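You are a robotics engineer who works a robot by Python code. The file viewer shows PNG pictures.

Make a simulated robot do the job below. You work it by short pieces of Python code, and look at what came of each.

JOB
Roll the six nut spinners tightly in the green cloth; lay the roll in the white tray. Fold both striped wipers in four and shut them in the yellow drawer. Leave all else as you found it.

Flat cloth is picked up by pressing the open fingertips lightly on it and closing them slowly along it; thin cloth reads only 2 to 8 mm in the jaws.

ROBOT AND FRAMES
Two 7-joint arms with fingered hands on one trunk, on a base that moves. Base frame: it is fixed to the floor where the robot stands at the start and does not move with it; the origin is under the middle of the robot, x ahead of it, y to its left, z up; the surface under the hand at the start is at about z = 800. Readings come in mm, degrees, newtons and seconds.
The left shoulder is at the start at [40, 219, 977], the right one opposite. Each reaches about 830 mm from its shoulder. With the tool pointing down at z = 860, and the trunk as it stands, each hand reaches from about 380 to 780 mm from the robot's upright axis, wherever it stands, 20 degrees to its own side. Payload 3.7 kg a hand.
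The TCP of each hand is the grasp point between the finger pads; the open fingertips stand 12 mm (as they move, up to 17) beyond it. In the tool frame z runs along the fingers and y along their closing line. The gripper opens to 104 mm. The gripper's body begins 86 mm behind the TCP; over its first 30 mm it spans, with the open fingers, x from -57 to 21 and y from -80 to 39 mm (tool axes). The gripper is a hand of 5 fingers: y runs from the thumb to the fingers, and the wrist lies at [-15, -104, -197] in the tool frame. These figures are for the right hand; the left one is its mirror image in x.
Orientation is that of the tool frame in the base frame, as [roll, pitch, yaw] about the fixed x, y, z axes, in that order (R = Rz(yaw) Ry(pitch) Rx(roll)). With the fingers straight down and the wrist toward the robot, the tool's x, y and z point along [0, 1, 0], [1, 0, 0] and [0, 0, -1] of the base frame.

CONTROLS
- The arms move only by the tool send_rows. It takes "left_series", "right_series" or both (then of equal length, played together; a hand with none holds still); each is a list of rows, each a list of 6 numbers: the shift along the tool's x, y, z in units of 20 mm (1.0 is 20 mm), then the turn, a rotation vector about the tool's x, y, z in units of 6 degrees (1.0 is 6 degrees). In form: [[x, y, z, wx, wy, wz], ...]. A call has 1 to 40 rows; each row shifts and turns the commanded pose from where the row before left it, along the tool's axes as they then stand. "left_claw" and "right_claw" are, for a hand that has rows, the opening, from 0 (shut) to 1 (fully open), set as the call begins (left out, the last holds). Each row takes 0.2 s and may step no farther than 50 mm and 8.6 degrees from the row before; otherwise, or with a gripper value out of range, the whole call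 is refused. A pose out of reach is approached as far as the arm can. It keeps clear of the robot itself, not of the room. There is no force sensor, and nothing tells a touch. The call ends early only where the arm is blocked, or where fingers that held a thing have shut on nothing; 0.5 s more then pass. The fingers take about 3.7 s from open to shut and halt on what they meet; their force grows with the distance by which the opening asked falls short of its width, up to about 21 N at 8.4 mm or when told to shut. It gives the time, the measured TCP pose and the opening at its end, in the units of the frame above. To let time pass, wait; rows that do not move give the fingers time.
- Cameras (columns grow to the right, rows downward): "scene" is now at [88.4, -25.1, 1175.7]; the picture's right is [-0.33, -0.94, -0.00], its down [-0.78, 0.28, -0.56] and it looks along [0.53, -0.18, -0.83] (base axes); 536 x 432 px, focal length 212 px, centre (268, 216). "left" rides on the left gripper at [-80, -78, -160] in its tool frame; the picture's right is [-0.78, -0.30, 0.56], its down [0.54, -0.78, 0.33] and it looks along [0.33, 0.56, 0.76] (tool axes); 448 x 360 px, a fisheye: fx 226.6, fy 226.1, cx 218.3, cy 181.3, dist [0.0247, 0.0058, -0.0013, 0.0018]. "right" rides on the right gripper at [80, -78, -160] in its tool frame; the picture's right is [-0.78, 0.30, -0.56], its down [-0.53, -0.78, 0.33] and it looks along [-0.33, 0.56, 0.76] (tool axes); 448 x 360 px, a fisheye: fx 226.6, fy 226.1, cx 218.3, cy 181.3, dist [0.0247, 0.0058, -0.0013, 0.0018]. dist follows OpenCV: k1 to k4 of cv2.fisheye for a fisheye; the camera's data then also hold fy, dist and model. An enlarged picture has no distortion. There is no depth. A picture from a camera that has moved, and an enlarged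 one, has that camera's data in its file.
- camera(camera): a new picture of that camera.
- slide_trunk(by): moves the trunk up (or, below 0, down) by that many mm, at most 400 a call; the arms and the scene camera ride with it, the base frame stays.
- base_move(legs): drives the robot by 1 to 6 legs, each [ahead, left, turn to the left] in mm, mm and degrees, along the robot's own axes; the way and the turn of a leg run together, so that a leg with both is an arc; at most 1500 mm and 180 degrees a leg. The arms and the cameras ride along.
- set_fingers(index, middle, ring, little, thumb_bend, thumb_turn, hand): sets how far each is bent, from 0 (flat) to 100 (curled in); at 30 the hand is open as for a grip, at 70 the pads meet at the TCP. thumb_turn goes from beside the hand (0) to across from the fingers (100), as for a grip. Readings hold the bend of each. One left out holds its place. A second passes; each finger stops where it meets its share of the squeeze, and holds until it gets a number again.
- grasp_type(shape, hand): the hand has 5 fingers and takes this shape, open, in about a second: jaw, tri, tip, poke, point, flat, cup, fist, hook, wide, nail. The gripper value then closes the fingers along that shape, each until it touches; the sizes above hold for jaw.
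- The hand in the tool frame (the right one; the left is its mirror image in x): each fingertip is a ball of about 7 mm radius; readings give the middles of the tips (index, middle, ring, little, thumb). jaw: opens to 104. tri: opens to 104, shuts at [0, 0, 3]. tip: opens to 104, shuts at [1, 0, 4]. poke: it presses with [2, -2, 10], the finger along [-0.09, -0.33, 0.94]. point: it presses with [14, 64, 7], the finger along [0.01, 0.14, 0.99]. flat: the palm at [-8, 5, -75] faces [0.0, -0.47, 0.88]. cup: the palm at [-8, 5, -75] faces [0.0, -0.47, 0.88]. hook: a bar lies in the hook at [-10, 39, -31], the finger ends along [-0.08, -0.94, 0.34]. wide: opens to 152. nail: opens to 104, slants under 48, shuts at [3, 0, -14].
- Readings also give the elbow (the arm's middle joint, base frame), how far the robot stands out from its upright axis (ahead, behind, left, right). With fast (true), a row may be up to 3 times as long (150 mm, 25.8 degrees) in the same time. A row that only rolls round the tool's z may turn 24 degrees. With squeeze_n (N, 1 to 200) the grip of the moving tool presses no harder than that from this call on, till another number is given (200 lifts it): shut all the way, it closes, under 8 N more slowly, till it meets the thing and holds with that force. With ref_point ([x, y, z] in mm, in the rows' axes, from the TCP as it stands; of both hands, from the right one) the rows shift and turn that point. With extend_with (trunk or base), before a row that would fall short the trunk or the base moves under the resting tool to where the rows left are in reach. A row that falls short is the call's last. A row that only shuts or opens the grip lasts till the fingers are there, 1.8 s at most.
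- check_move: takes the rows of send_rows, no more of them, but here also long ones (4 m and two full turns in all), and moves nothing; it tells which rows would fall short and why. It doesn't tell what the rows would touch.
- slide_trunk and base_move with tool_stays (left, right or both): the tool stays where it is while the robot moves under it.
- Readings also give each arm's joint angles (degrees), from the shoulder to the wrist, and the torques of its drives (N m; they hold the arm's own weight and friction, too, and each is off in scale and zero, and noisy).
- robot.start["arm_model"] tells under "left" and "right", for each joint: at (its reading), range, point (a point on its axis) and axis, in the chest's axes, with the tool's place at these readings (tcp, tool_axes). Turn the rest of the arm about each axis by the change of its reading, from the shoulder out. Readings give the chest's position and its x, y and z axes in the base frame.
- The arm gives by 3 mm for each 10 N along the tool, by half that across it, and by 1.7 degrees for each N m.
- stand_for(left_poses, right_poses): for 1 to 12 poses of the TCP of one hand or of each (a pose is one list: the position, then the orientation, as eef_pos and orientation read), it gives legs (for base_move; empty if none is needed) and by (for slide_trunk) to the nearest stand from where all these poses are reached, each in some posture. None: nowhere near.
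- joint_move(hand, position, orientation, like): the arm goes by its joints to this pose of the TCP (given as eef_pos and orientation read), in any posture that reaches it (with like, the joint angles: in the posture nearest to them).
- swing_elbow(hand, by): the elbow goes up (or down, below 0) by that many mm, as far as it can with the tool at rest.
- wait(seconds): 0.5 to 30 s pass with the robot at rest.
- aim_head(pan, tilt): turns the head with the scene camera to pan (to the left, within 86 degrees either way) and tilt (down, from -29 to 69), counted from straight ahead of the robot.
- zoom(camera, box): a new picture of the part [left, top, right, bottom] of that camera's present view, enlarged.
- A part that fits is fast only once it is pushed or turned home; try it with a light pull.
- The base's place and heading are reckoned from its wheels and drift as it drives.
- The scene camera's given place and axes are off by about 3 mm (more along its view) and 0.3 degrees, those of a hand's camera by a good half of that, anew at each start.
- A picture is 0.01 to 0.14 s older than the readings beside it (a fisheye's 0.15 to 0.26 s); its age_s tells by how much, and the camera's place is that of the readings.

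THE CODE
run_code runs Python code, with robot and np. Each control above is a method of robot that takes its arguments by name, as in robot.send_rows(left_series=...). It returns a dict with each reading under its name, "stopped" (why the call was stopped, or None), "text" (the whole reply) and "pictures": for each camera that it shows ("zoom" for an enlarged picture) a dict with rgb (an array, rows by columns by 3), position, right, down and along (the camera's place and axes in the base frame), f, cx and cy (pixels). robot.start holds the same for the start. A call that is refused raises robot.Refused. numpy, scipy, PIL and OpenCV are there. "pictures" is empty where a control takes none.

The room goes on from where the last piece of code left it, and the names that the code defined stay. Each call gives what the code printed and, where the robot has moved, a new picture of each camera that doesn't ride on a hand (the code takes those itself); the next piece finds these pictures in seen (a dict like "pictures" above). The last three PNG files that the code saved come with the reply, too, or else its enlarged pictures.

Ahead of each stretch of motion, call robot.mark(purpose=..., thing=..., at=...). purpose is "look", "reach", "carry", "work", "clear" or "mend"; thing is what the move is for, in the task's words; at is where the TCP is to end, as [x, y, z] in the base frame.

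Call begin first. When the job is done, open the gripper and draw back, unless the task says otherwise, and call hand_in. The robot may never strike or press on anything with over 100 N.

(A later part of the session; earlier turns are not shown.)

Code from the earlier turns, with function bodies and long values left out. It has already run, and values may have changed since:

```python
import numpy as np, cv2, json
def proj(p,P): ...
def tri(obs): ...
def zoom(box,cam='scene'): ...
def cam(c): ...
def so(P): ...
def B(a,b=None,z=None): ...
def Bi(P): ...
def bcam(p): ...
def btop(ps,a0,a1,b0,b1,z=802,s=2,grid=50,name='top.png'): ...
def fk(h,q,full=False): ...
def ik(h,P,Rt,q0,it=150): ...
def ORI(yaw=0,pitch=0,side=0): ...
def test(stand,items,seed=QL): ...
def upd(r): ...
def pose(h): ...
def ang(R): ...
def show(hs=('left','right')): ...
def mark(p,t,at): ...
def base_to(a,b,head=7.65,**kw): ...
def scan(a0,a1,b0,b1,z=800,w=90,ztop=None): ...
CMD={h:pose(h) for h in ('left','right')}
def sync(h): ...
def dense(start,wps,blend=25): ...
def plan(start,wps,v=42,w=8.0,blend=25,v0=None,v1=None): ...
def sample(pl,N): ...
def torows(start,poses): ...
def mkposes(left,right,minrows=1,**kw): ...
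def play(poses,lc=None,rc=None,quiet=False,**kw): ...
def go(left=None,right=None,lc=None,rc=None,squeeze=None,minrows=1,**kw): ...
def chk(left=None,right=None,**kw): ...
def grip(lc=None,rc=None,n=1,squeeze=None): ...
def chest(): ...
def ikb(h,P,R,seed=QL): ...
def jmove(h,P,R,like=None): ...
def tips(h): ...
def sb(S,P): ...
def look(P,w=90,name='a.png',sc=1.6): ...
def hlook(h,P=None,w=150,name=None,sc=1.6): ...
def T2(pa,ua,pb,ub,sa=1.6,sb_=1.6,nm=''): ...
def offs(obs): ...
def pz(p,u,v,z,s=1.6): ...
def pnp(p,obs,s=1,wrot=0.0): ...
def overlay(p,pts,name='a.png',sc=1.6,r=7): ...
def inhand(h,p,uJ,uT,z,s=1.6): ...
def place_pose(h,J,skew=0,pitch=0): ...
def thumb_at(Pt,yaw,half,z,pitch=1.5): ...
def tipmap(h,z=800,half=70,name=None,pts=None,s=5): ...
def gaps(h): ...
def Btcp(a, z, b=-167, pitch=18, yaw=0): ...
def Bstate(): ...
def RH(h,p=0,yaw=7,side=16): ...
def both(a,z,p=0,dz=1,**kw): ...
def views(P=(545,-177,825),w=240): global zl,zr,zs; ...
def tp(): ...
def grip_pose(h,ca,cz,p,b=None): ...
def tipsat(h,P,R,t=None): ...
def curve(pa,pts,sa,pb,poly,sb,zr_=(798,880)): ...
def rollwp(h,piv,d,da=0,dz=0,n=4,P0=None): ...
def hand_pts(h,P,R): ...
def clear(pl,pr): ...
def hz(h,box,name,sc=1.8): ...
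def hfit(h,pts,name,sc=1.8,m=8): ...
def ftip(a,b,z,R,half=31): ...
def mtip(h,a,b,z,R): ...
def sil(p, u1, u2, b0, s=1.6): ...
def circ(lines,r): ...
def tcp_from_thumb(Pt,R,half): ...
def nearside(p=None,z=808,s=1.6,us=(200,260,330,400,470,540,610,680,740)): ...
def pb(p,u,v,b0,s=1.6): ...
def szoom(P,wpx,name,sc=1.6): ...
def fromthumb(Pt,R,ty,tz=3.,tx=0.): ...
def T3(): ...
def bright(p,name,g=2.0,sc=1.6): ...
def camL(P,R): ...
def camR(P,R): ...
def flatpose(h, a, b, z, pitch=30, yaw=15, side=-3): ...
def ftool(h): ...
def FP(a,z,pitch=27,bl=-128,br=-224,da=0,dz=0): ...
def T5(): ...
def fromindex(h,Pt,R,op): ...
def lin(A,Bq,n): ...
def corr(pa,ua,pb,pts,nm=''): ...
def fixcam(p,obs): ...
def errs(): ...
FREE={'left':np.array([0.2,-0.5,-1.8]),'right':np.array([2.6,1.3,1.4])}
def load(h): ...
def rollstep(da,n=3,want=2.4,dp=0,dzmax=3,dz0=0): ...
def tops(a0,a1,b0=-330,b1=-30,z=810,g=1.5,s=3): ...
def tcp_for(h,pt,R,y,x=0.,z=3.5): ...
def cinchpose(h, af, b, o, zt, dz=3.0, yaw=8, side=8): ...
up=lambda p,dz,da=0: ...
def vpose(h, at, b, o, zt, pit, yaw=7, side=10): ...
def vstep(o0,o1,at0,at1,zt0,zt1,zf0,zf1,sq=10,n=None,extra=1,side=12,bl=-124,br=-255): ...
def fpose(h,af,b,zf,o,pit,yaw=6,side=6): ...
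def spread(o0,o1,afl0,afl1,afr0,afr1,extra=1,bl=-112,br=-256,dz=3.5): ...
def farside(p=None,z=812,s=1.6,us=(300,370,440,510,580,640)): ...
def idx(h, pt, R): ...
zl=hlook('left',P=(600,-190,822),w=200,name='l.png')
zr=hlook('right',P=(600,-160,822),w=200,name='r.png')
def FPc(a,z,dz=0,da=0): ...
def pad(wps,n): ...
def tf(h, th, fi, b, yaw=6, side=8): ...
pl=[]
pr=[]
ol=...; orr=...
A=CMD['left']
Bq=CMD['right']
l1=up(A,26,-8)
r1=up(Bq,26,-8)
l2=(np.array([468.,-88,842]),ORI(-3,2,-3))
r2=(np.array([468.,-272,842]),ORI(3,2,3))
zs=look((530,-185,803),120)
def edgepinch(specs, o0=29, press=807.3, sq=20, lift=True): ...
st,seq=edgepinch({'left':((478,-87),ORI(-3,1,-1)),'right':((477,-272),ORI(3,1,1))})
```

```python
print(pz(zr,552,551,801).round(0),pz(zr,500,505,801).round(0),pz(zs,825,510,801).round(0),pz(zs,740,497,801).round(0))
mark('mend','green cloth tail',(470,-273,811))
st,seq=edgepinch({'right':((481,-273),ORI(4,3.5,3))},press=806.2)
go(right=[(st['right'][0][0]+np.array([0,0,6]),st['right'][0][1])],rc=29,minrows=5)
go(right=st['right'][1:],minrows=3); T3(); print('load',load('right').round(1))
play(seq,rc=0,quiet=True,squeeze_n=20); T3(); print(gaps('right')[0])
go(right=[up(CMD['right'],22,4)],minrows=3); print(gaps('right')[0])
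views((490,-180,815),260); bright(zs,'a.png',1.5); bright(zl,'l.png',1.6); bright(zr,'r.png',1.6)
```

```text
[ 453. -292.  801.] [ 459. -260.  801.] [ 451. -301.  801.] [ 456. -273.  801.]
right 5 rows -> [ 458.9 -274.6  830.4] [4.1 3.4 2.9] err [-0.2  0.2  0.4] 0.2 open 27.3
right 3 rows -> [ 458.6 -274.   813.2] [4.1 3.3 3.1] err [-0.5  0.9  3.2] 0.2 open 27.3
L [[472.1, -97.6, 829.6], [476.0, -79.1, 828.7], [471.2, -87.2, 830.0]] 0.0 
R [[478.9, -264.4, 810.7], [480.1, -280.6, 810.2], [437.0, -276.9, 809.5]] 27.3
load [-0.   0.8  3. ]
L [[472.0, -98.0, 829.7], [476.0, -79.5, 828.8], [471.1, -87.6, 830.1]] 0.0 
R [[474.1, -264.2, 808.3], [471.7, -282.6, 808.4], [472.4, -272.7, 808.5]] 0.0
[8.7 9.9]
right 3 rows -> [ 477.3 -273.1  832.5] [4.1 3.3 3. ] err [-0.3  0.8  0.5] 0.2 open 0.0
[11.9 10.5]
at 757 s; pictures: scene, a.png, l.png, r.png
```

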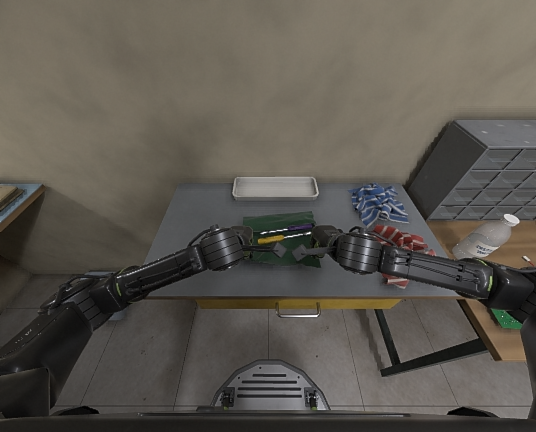

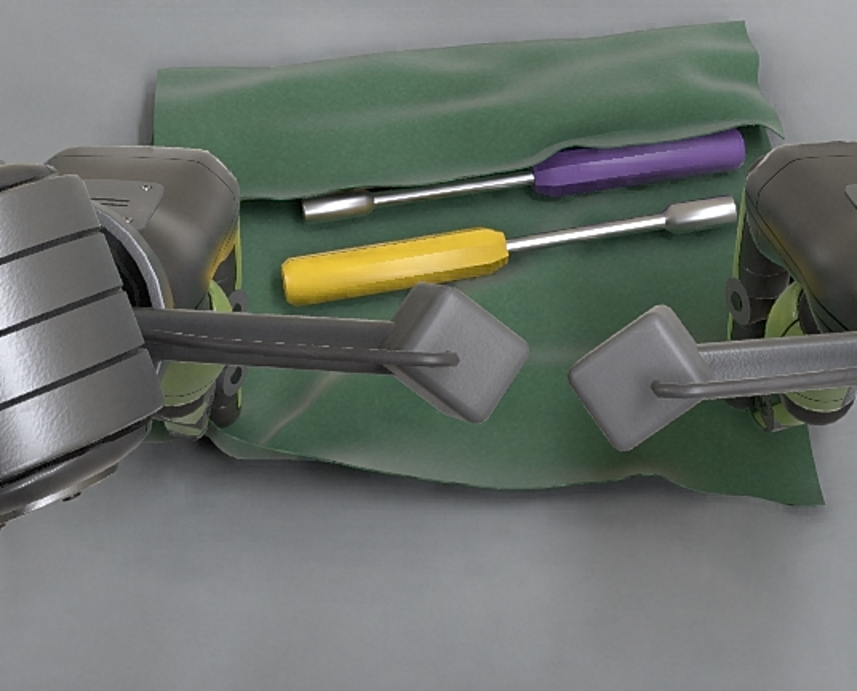

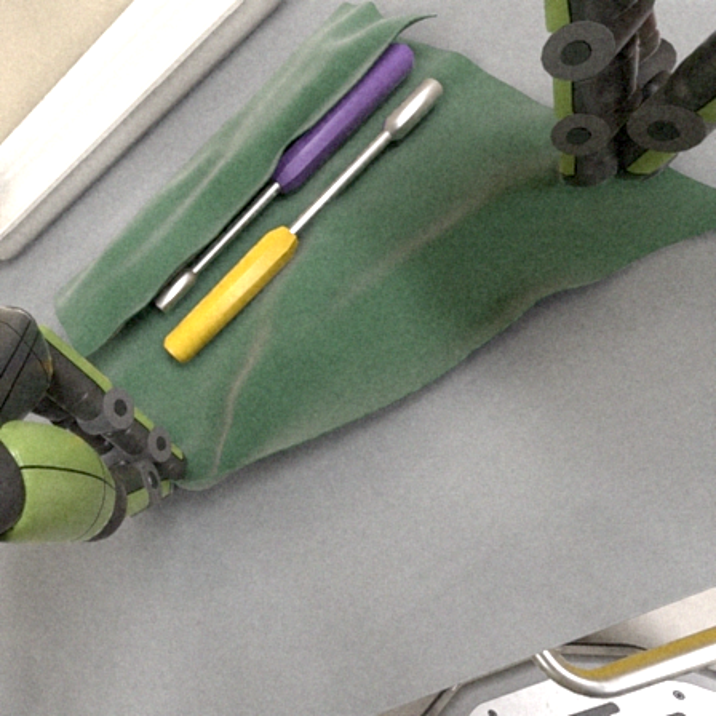

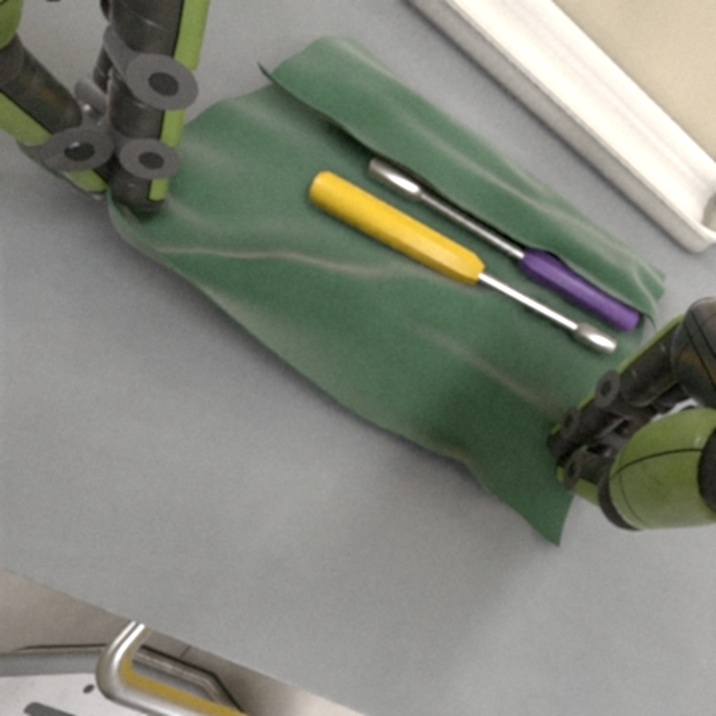

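```python
go(left=[(np.array([487.,-92,872]),ORI(-4,4,-5))],right=[(np.array([450.,-262,836]),ORI(4,0,5))],rc=32,minrows=6)
zl=hlook('left',P=(470,-255,810),w=130,name='l.png'); zr=hlook('right',P=(470,-235,810),w=170,name='r.png'); zs=look((490,-230,810),80)
bright(zs,'a.png',1.6); bright(zl,'l.png',1.7); bright(zr,'r.png',1.7)
```

```text
left 6 rows -> [487.  -92.4 872.4] [-4.   3.9 -5. ] err [ 0.  -0.4  0.4] 0.1 open 0.0
right 6 rows -> [ 449.8 -261.5  836.6] [3.9 0.  5.1] err [-0.2  0.5  0.6] 0.1 open 33.5
at 759 s; pictures: scene, a.png, l.png, r.png
```

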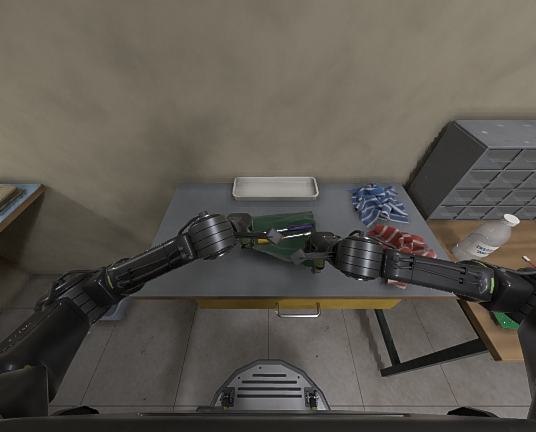

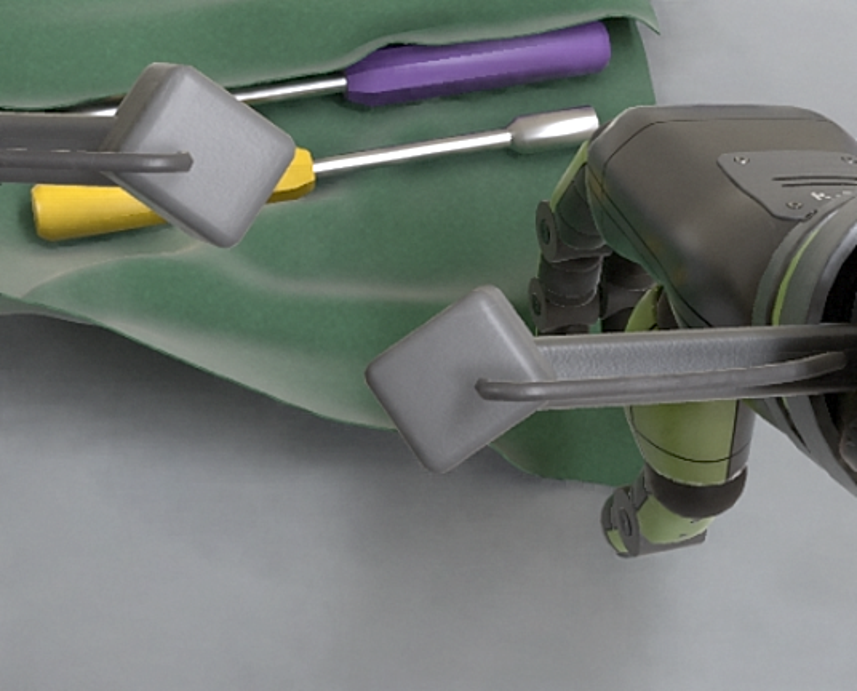

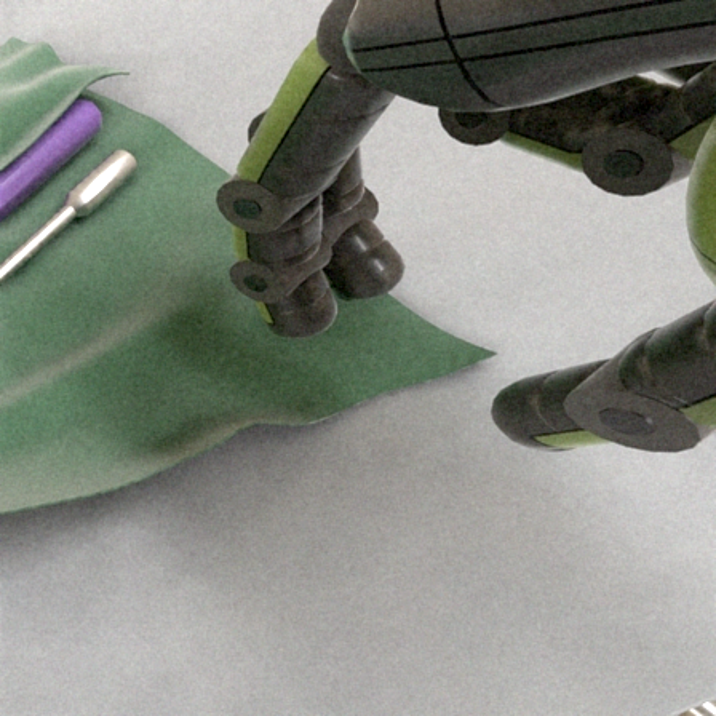

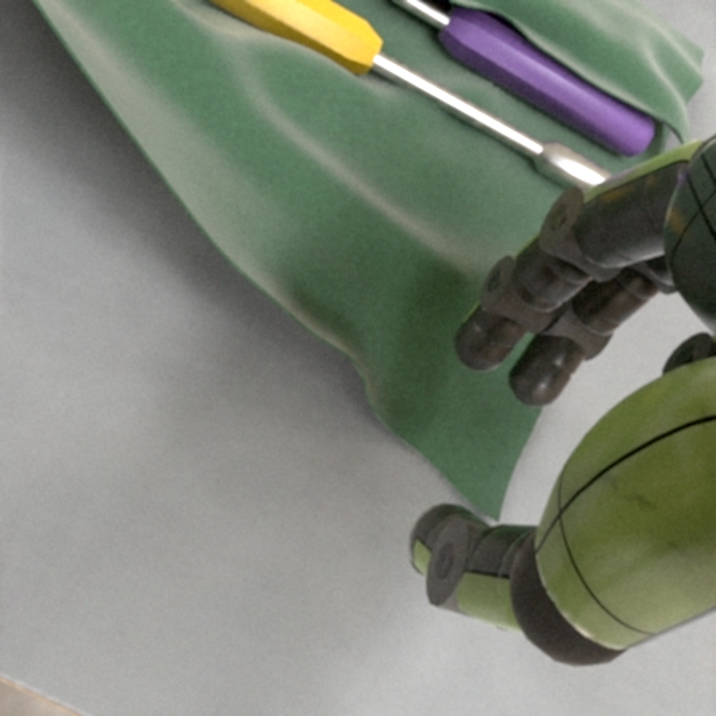

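```python
Rr=ORI(4,0,2)
P=np.array([477.,-270,811.0])
go(right=[(P+np.array([0,0,14]),Rr),(P,Rr)],rc=32,minrows=5); T3(); print('load',load('right').round(1))
play({'right':[(P,Rr)]*8},rc=0,quiet=True,squeeze_n=20); T3(); print(gaps('right')[0])
go(right=[up(CMD['right'],26,4)],minrows=3); print(gaps('right')[0])
views((490,-180,825),260); bright(zs,'a.png',1.5); bright(zl,'l.png',1.6); bright(zr,'r.png',1.6)
```

```text
right 5 rows -> [ 476.9 -269.8  812.1] [ 4.  -0.2  2.1] err [-0.1  0.2  1.1] 0.2 open 33.5
L [[484.8, -103.7, 869.9], [489.2, -85.4, 867.9], [484.2, -93.2, 869.5]] 0.0 
R [[498.8, -260.3, 808.3], [500.2, -276.9, 808.4], [452.7, -271.3, 809.2]] 33.5
load [0.4 0.1 0.9]
L [[486.9, -104.1, 870.2], [489.2, -85.5, 867.8], [484.1, -93.3, 869.4]] 0.0 
R [[476.6, -262.6, 810.8], [480.9, -276.8, 807.8], [468.4, -271.8, 810.4]] 0.0
[12.4 13.8]
right 3 rows -> [ 480.5 -269.4  837.5] [ 4.  -0.2  2.1] err [-0.5  0.6  0.5] 0.2 open 0.0
[12.4 13.8]
at 765 s; pictures: scene, a.png, l.png, r.png
```

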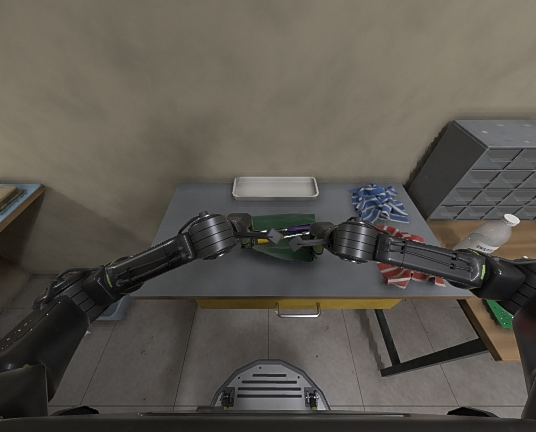

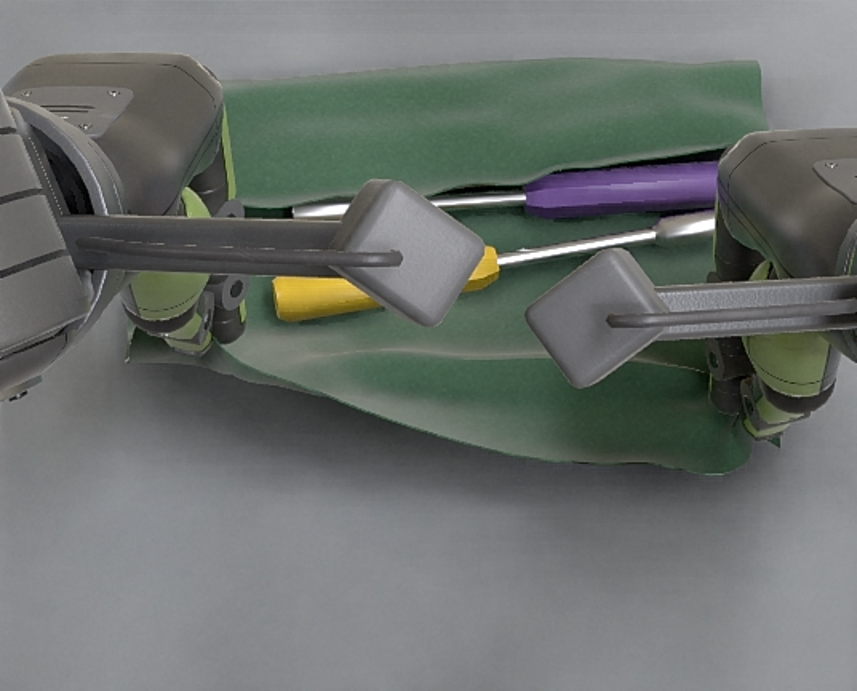

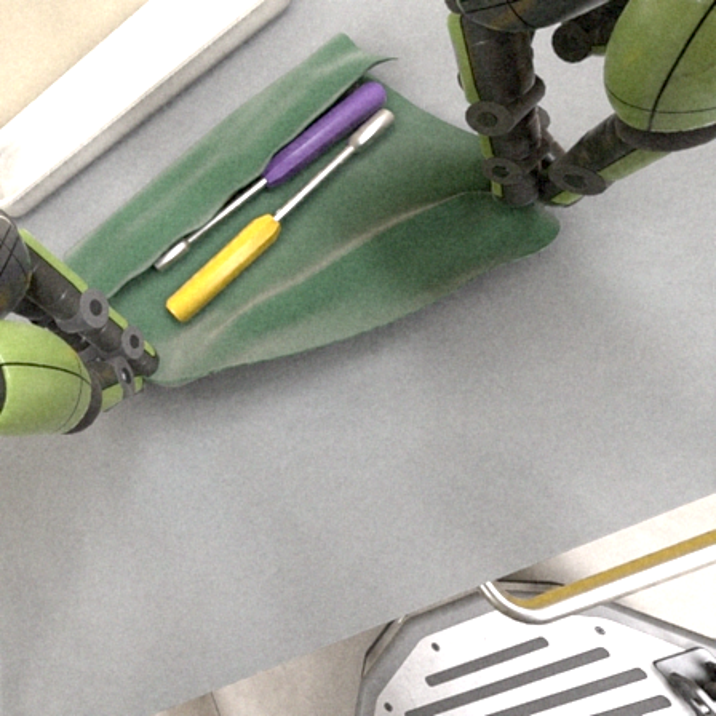

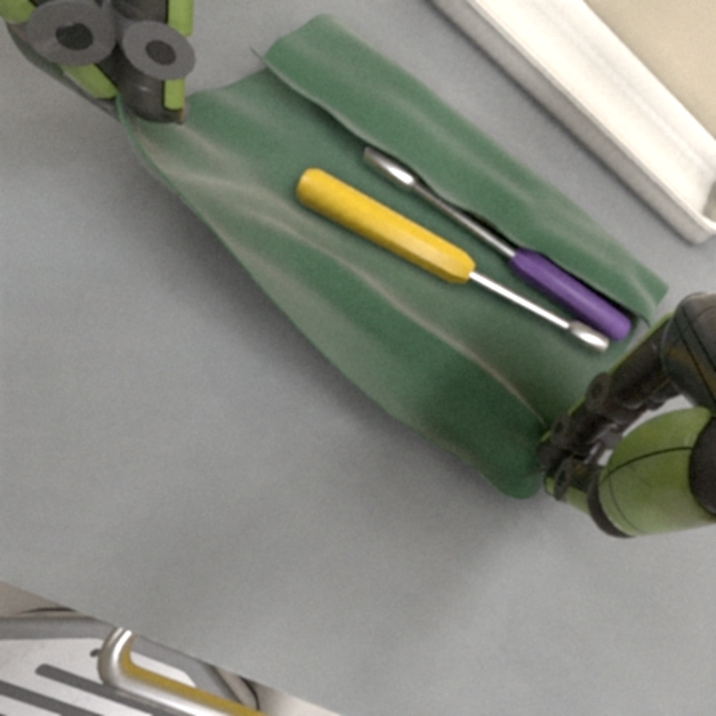

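```python
mark('work','green cloth tail',(560,-180,935))
Rl=ORI(-5,4,-6); Rr=ORI(5,4,6)
A=lambda *p: np.array(p,float)
go(left=[(A(455,-89,836),Rl),(A(424,-88,822),Rl)],right=[(A(462,-270,828),Rr),(A(441,-270,822),Rr)],minrows=9)
zs=look((530,-185,810),115,'b.png'); print(farside(zs,us=(300,370,440,510,580)))
go(left=[(A(446,-88,852),Rl),(A(474,-88,872),Rl),(A(548,-88,934),Rl)],right=[(A(470,-270,850),Rr),(A(505,-270,868),Rr),(A(550,-270,917),Rr)],minrows=14)
print(errs(),gaps('left')[0],gaps('right')[0])
zl=hlook('left',P=(590,-190,840),w=260,name='l.png'); zr=hlook('right',P=(590,-160,840),w=260,name='r.png'); zs=look((590,-185,840),110)
bright(zs,'a.png',1.6); bright(zl,'l.png',1.7); bright(zr,'r.png',1.7)
```

```text
left 9 rows -> [423.3 -87.3 821.9] [-4.7  4.  -6. ] err [-0.7  0.7 -0.1] 0.3 open 0.0
right 9 rows -> [ 440.4 -269.6  823.5] [4.8 4.  5.9] err [-0.6  0.4  1.5] 0.2 open 0.0
[[610.0, -129.0], [614.0, -160.0], [616.0, -192.0], [620.0, -224.0], [615.0, -255.0]]
left 14 rows -> [548.4 -87.8 933.6] [-4.9  3.9 -5.8] err [ 0.4  0.2 -0.4] 0.3 open 0.0
right 14 rows -> [ 549.7 -269.3  918.1] [4.8 4.  5.8] err [-0.3  0.7  1.1] 0.3 open 0.0
[[0.4, 0.2, -0.4], [-0.3, 0.7, 1.1]] [11.2  9. ] [11.6 13.8]
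at 772 s; pictures: scene, a.png, l.png, r.png
```

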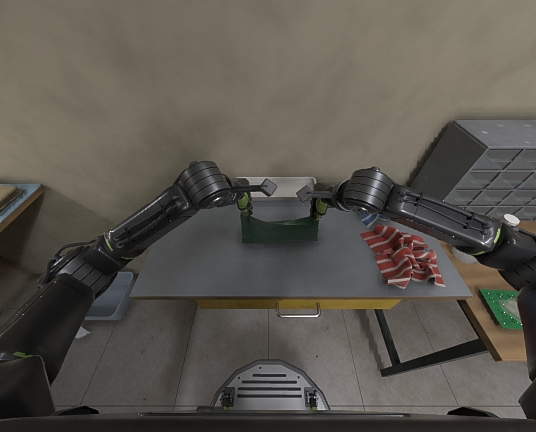

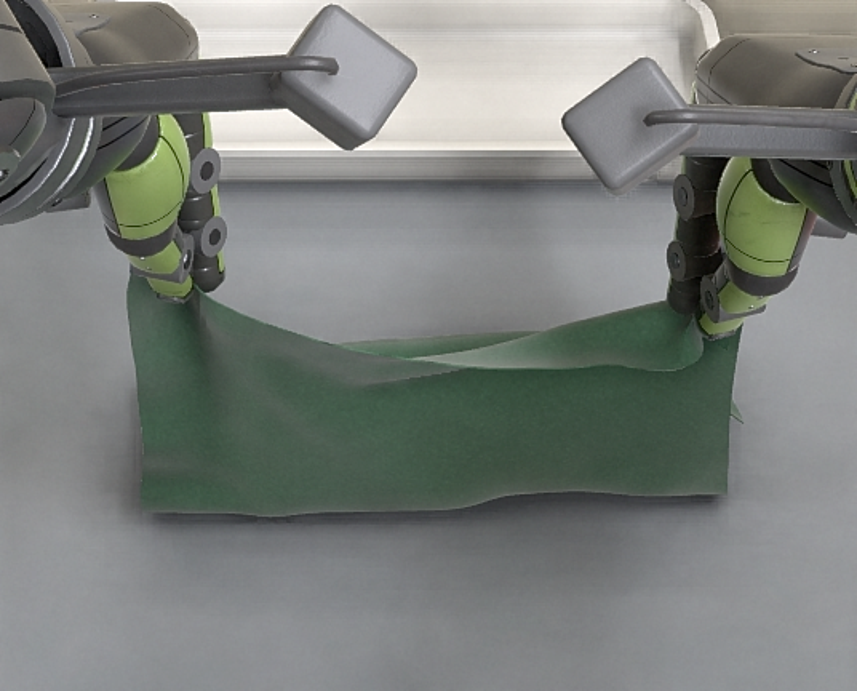

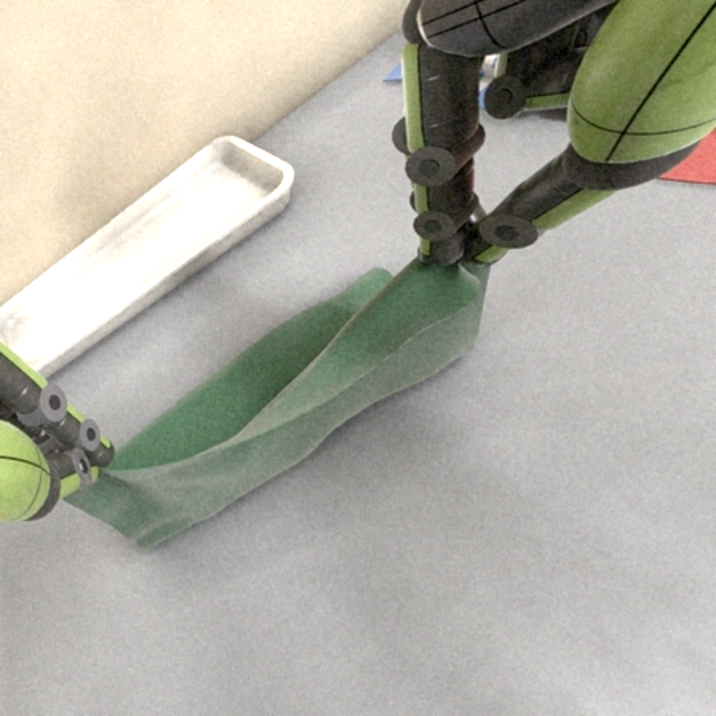

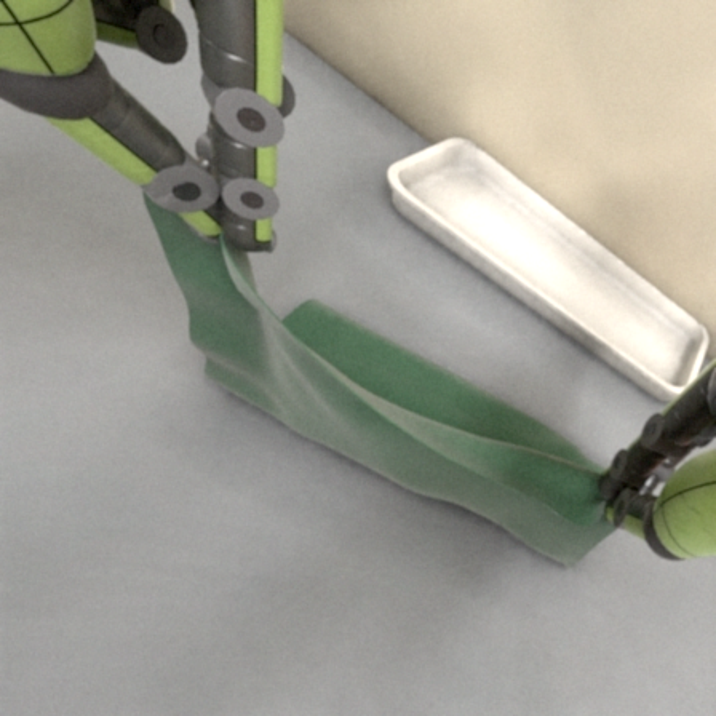

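```python
print(nearside(zs,808,us=(160,250,350,450,550,650,720)))
for u,v in [(360,342),(450,336),(540,330)]: print('S rear',pz(zs,u,v,814).round(0))
for u,v in [(130,440),(250,348),(330,300),(380,269)]: print('L rear',pz(zl,u,v,814).round(0))
for u,v in [(312,299),(400,345),(480,390),(560,435)]: print('R rear',pz(zr,u,v,814).round(0))
print('inner corner',pb(zs,744,423,-308))
```

```text
[[538.0, -75.0], [537.0, -111.0], [542.0, -151.0], [545.0, -191.0], [557.0, -233.0], [551.0, -273.0], [569.0, -304.0]]
S rear [ 617. -155.  814.]
S rear [ 620. -194.  814.]
S rear [ 624. -233.  814.]
L rear [610. -97. 814.]
L rear [ 621. -211.  814.]
L rear [ 618. -274.  814.]
L rear [ 617. -311.  814.]
R rear [604. -56. 814.]
R rear [ 611. -113.  814.]
R rear [ 616. -172.  814.]
R rear [ 621. -238.  814.]
inner corner [ 559.  -308.   832.3]
at 772 s; pictures: none, as the robot has not moved
```

```python
go(left=[(A(570,-88,970),Rl)],right=[(A(572,-270,944),Rr)],minrows=6)
print(errs(),gaps('left')[0],gaps('right')[0])
zl=hlook('left',P=(600,-190,850),w=240,name='l.png'); zr=hlook('right',P=(600,-160,850),w=240,name='r.png'); zs=look((600,-185,845),110)
bright(zs,'a.png',1.6); bright(zl,'l.png',1.7); bright(zr,'r.png',1.7)
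print(nearside(zs,808,us=(160,250,350,450,550,650,710)))
```

```text
left 6 rows -> [570.4 -88.  969.1] [-4.8  4.  -5.8] err [ 0.4 -0.  -0.9] 0.3 open 0.0
right 6 rows -> [ 572.6 -270.   944.3] [4.9 4.  5.7] err [ 0.6 -0.   0.3] 0.3 open 0.0
[[0.4, -0.0, -0.9], [0.6, -0.0, 0.3]] [11.2  9. ] [11.6 13.8]
[[624.0, -68.0], [589.0, -109.0], [577.0, -151.0], [579.0, -193.0], [574.0, -234.0], [606.0, -280.0], [578.0, -301.0]]
at 777 s; pictures: scene, a.png, l.png, r.png
```

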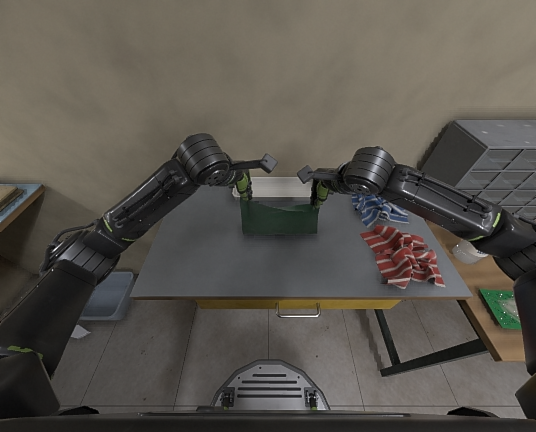

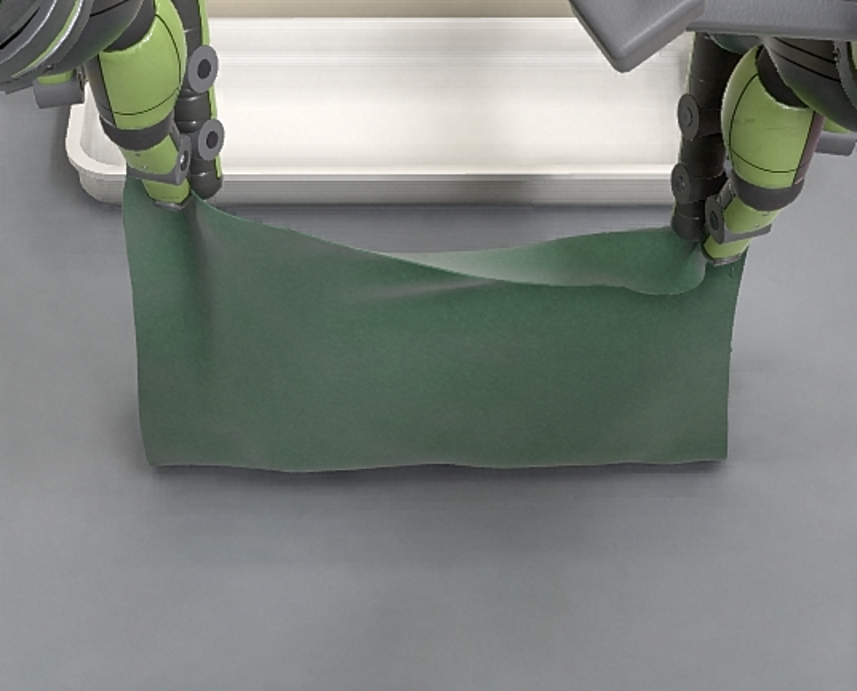

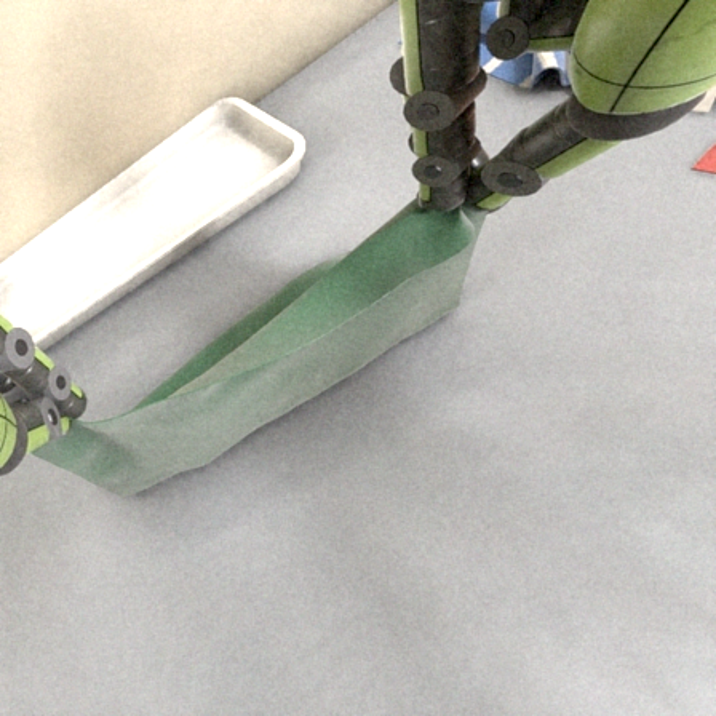

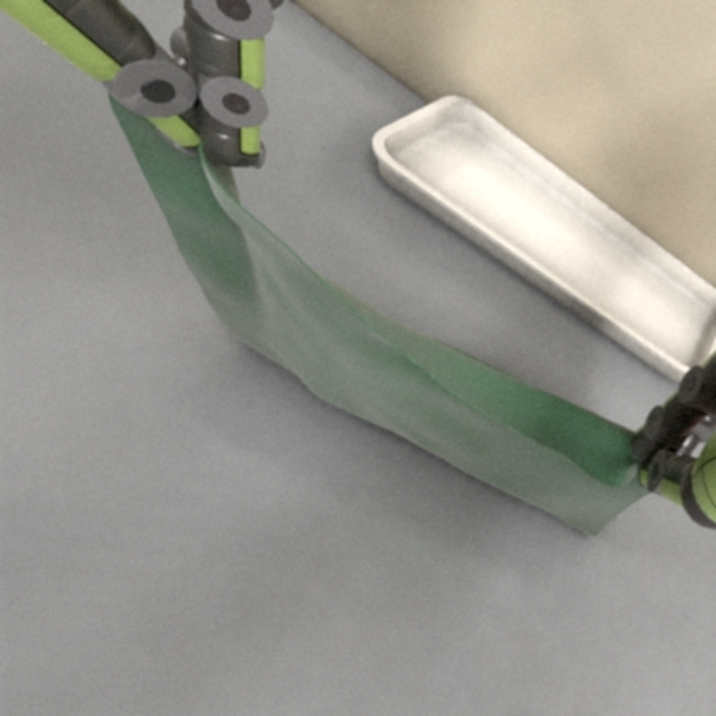

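```python
for u,v in [(170,380),(240,320),(320,265)]: print('L rear',pz(zl,u,v,814).round(0))
mark('work','green cloth tail',(700,-180,842))
def arc(r,angs,b,s):
    out=[]
    for t in angs:
        th=np.radians(t); out.append((A(584+r*np.sin(th),b,828+3.5+r*np.cos(th)),ORI(s*5,4+11*t/angs[-1],s*6)))
    return out
Lw=arc(133,[0,20,40,60,78],-88,-1); Rw=arc(108,[0,23,46,68,90],-270,1)
print([w[0].round(0) for w in Lw],[w[0].round(0) for w in Rw],min(clear(a,b) for a,b in zip(Lw,Rw)))
go(left=Lw,right=Rw,minrows=16)
print(errs(),gaps('left')[0],gaps('right')[0])
views((640,-177,825),230); bright(zs,'a.png',1.5); bright(zl,'l.png',1.6); bright(zr,'r.png',1.6)
print(nearside(zs,808))
```

```text
L rear [ 627. -139.  814.]
L rear [ 638. -206.  814.]
L rear [ 641. -273.  814.]
[array([584., -88., 964.]), array([629., -88., 956.]), array([669., -88., 933.]), array([699., -88., 898.]), array([714., -88., 859.])] [array([ 584., -270.,  940.]), array([ 626., -270.,  931.]), array([ 662., -270.,  907.]), array([ 684., -270.,  872.]), array([ 692., -270.,  832.])] 22.598113595853718
left 16 rows -> [714.6 -87.6 858.4] [-5.2 14.8 -5.9] err [ 0.5  0.4 -0.8] 0.3 open 0.0
right 16 rows -> [ 691.6 -270.   832.6] [ 5.1 14.9  5.9] err [-0.4  0.   1.1] 0.2 open 0.0
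[[0.5, 0.4, -0.8], [-0.4, 0.0, 1.1]] [11.2  9. ] [11.6 12.3]
[[585.0, -84.0], [585.0, -106.0], [585.0, -133.0], [583.0, -160.0], [580.0, -186.0], [579.0, -213.0], [577.0, -239.0], [577.0, -266.0], [575.0, -288.0]]
at 781 s; pictures: scene, a.png, l.png, r.png
```

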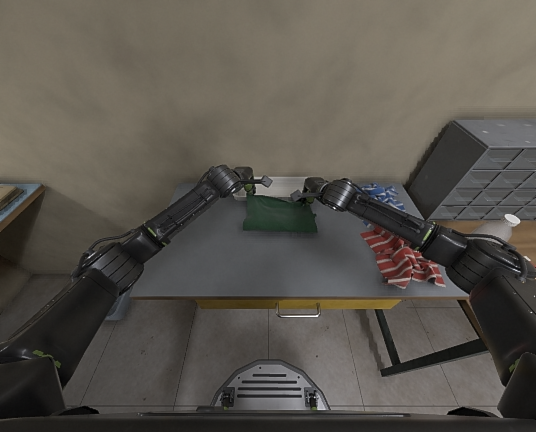

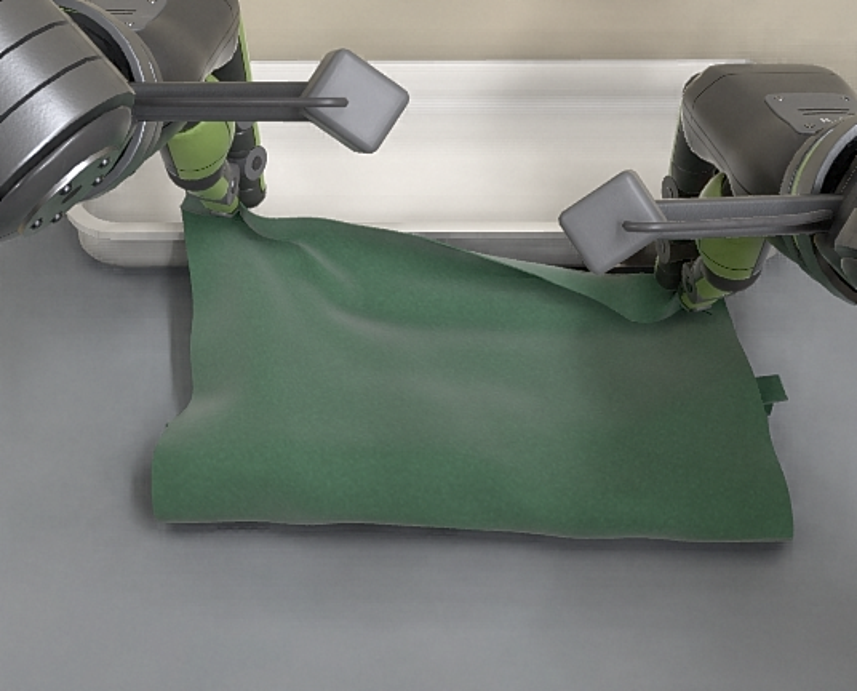

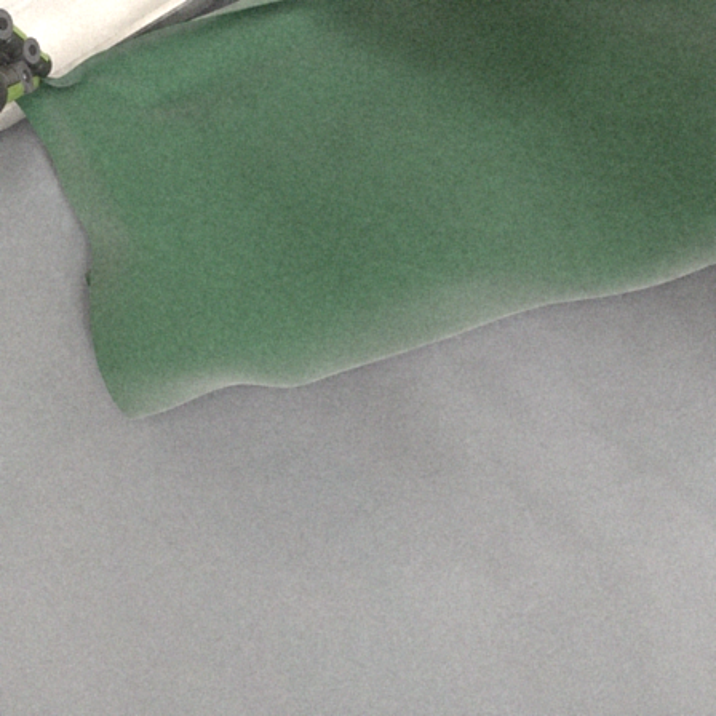

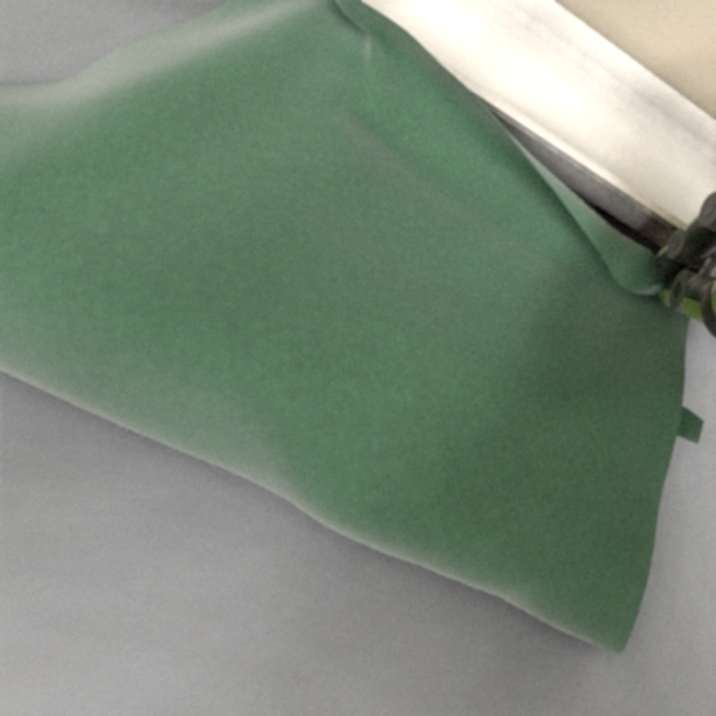

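```python
mark('reach','green cloth roll',(622,-125,865))
l1=up(CMD['left'],2,6); l2=(A(715,-92,880),ORI(-5,10,-8)); l3=vpose('left',570,-122,88,862,1,6,12)
pl=lin(CMD['left'],l1,4)+lin(l1,l2,3)+lin(l2,l3,8)
print(min(clear(p,CMD['right']) for p in pl))
play({'left':pl},lc=88); T3()
views((640,-177,825),230); bright(zs,'a.png',1.5); bright(zl,'l.png',1.6); bright(zr,'r.png',1.6)
print(nearside(zs,808))
```

```text
31.75763780756691
left 15 rows -> [ 622.7 -126.5  864.4] [ -6.    0.9 -11.6] err [ 0.3  0.7 -0.8] 0.4 open 92.0
L [[671.4, -140.4, 862.2], [674.3, -125.7, 860.1], [570.8, -121.7, 860.6]] 92.0 
R [[690.6, -263.5, 829.3], [697.1, -277.4, 827.4], [685.4, -273.7, 827.7]] 0.0
[[576.0, -81.0], [572.0, -104.0], [572.0, -130.0], [574.0, -157.0], [575.0, -183.0], [576.0, -210.0], [574.0, -236.0], [577.0, -263.0], [576.0, -285.0]]
at 785 s; pictures: scene, a.png, l.png, r.png
```

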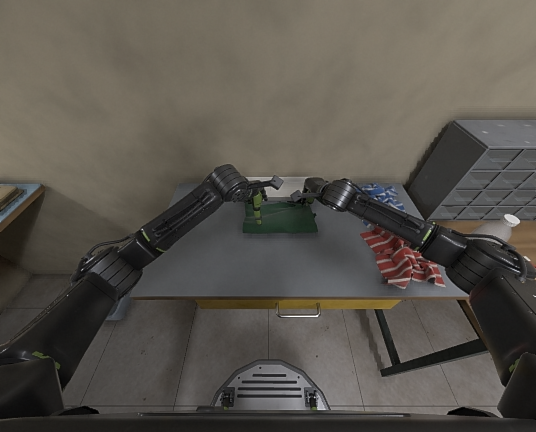

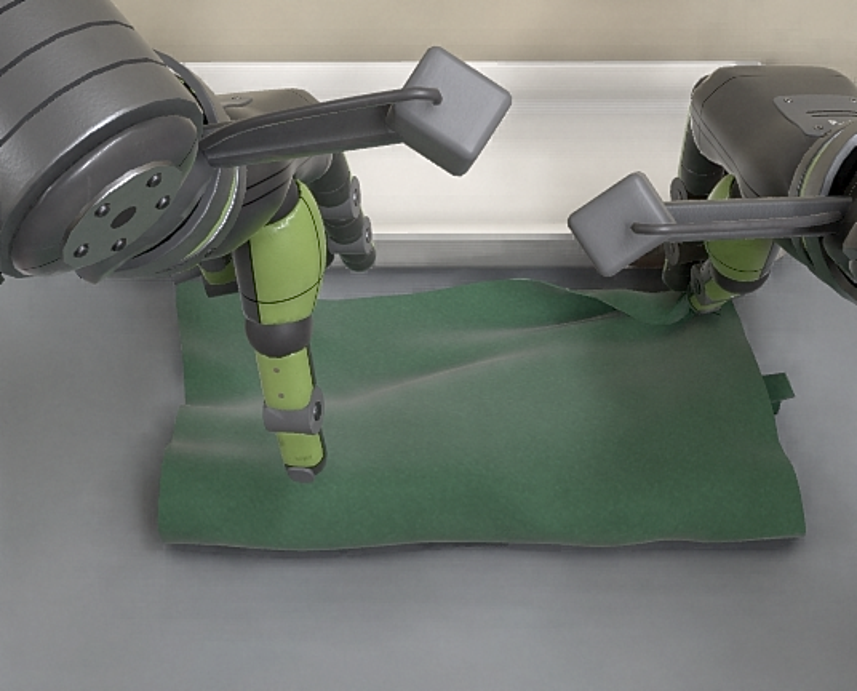

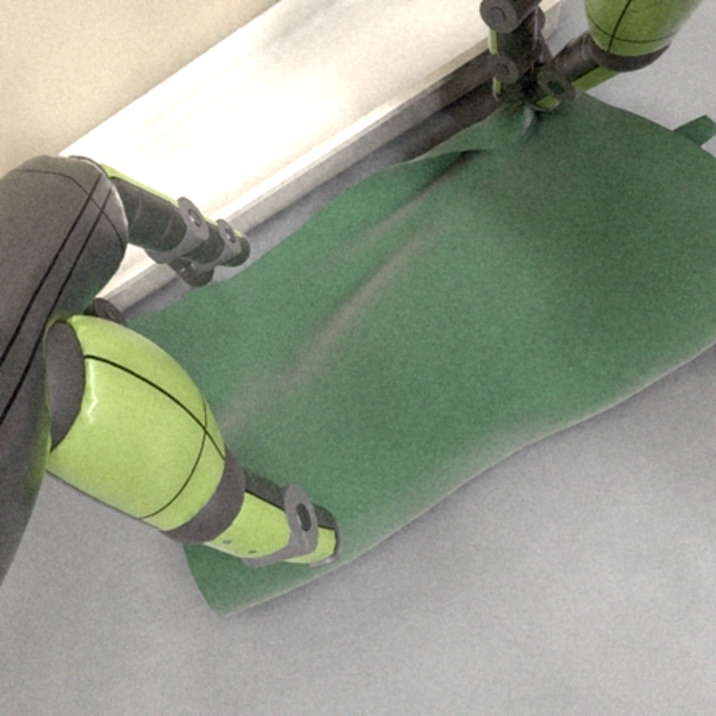

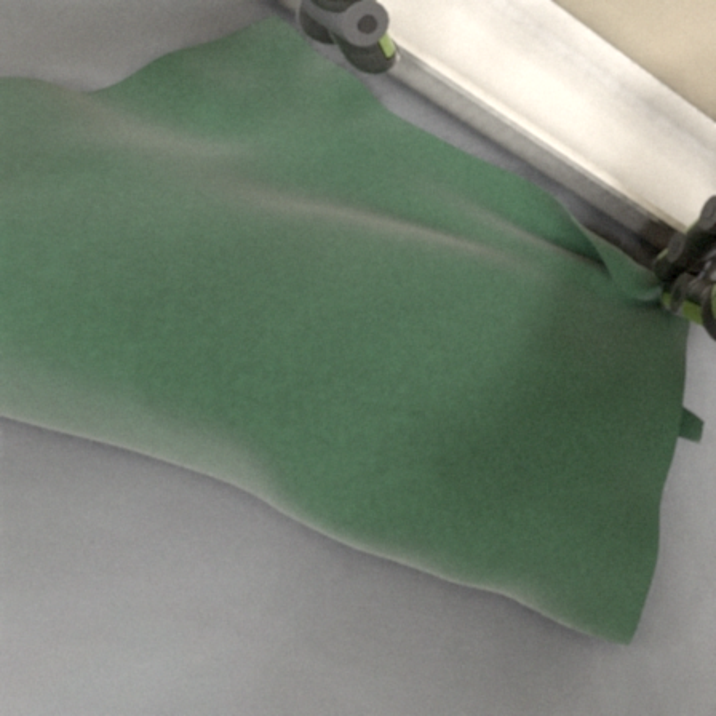

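```python
for u,v in [(200,405),(250,408),(340,403),(400,385)]: print('ridge',pz(zs,u,v,822).round(0))
mark('work','green cloth roll',(609,-127,812))
l1=vpose('left',560,-122,82,835,1.5,6,12); l2=vpose('left',560,-122,82,808.3,1.8,6,12)
go(left=[l1,l2],lc=82,minrows=7); T3(); print(load('left').round(1))
play({'left':[l2]*10},lc=30,squeeze_n=9); T3(); print(load('left').round(1),errs())
views((625,-177,825),230); bright(zs,'a.png',1.5); bright(zl,'l.png',1.6); bright(zr,'r.png',1.6)
print(nearside(zs,808))
```

```text
ridge [631. -78. 822.]
ridge [629. -98. 822.]
ridge [ 632. -133.  822.]
ridge [ 641. -157.  822.]
left 7 rows -> [ 610.3 -126.5  812.6] [ -6.1   1.9 -12.1] err [0.9 0.5 0.5] 0.1 open 83.1
L [[656.8, -140.4, 811.4], [659.4, -124.6, 808.4], [562.2, -121.5, 807.9]] 83.1 
R [[690.5, -263.3, 829.5], [697.0, -277.2, 827.6], [685.3, -273.5, 827.9]] 0.0
[1.1 0.2 0.3]
left 10 rows -> [ 610.4 -126.2  813. ] [ -6.   2. -12.] err [1.1 0.8 0.9] 0.2 open 25.7
L [[630.4, -138.7, 811.8], [627.1, -121.3, 809.3], [586.8, -124.4, 809.3]] 25.7 
R [[690.5, -263.4, 829.4], [697.0, -277.3, 827.5], [685.3, -273.6, 827.8]] 0.0
[1.3 0.5 0.7] [[1.1, 0.8, 0.9], [-0.6, -0.2, 1.1]]
[[587.0, -83.0], [617.0, -105.0], [603.0, -133.0], [595.0, -160.0], [585.0, -187.0], [581.0, -213.0], [580.0, -240.0], [578.0, -266.0], [576.0, -289.0]]
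at 790 s; pictures: scene, a.png, l.png, r.png
```

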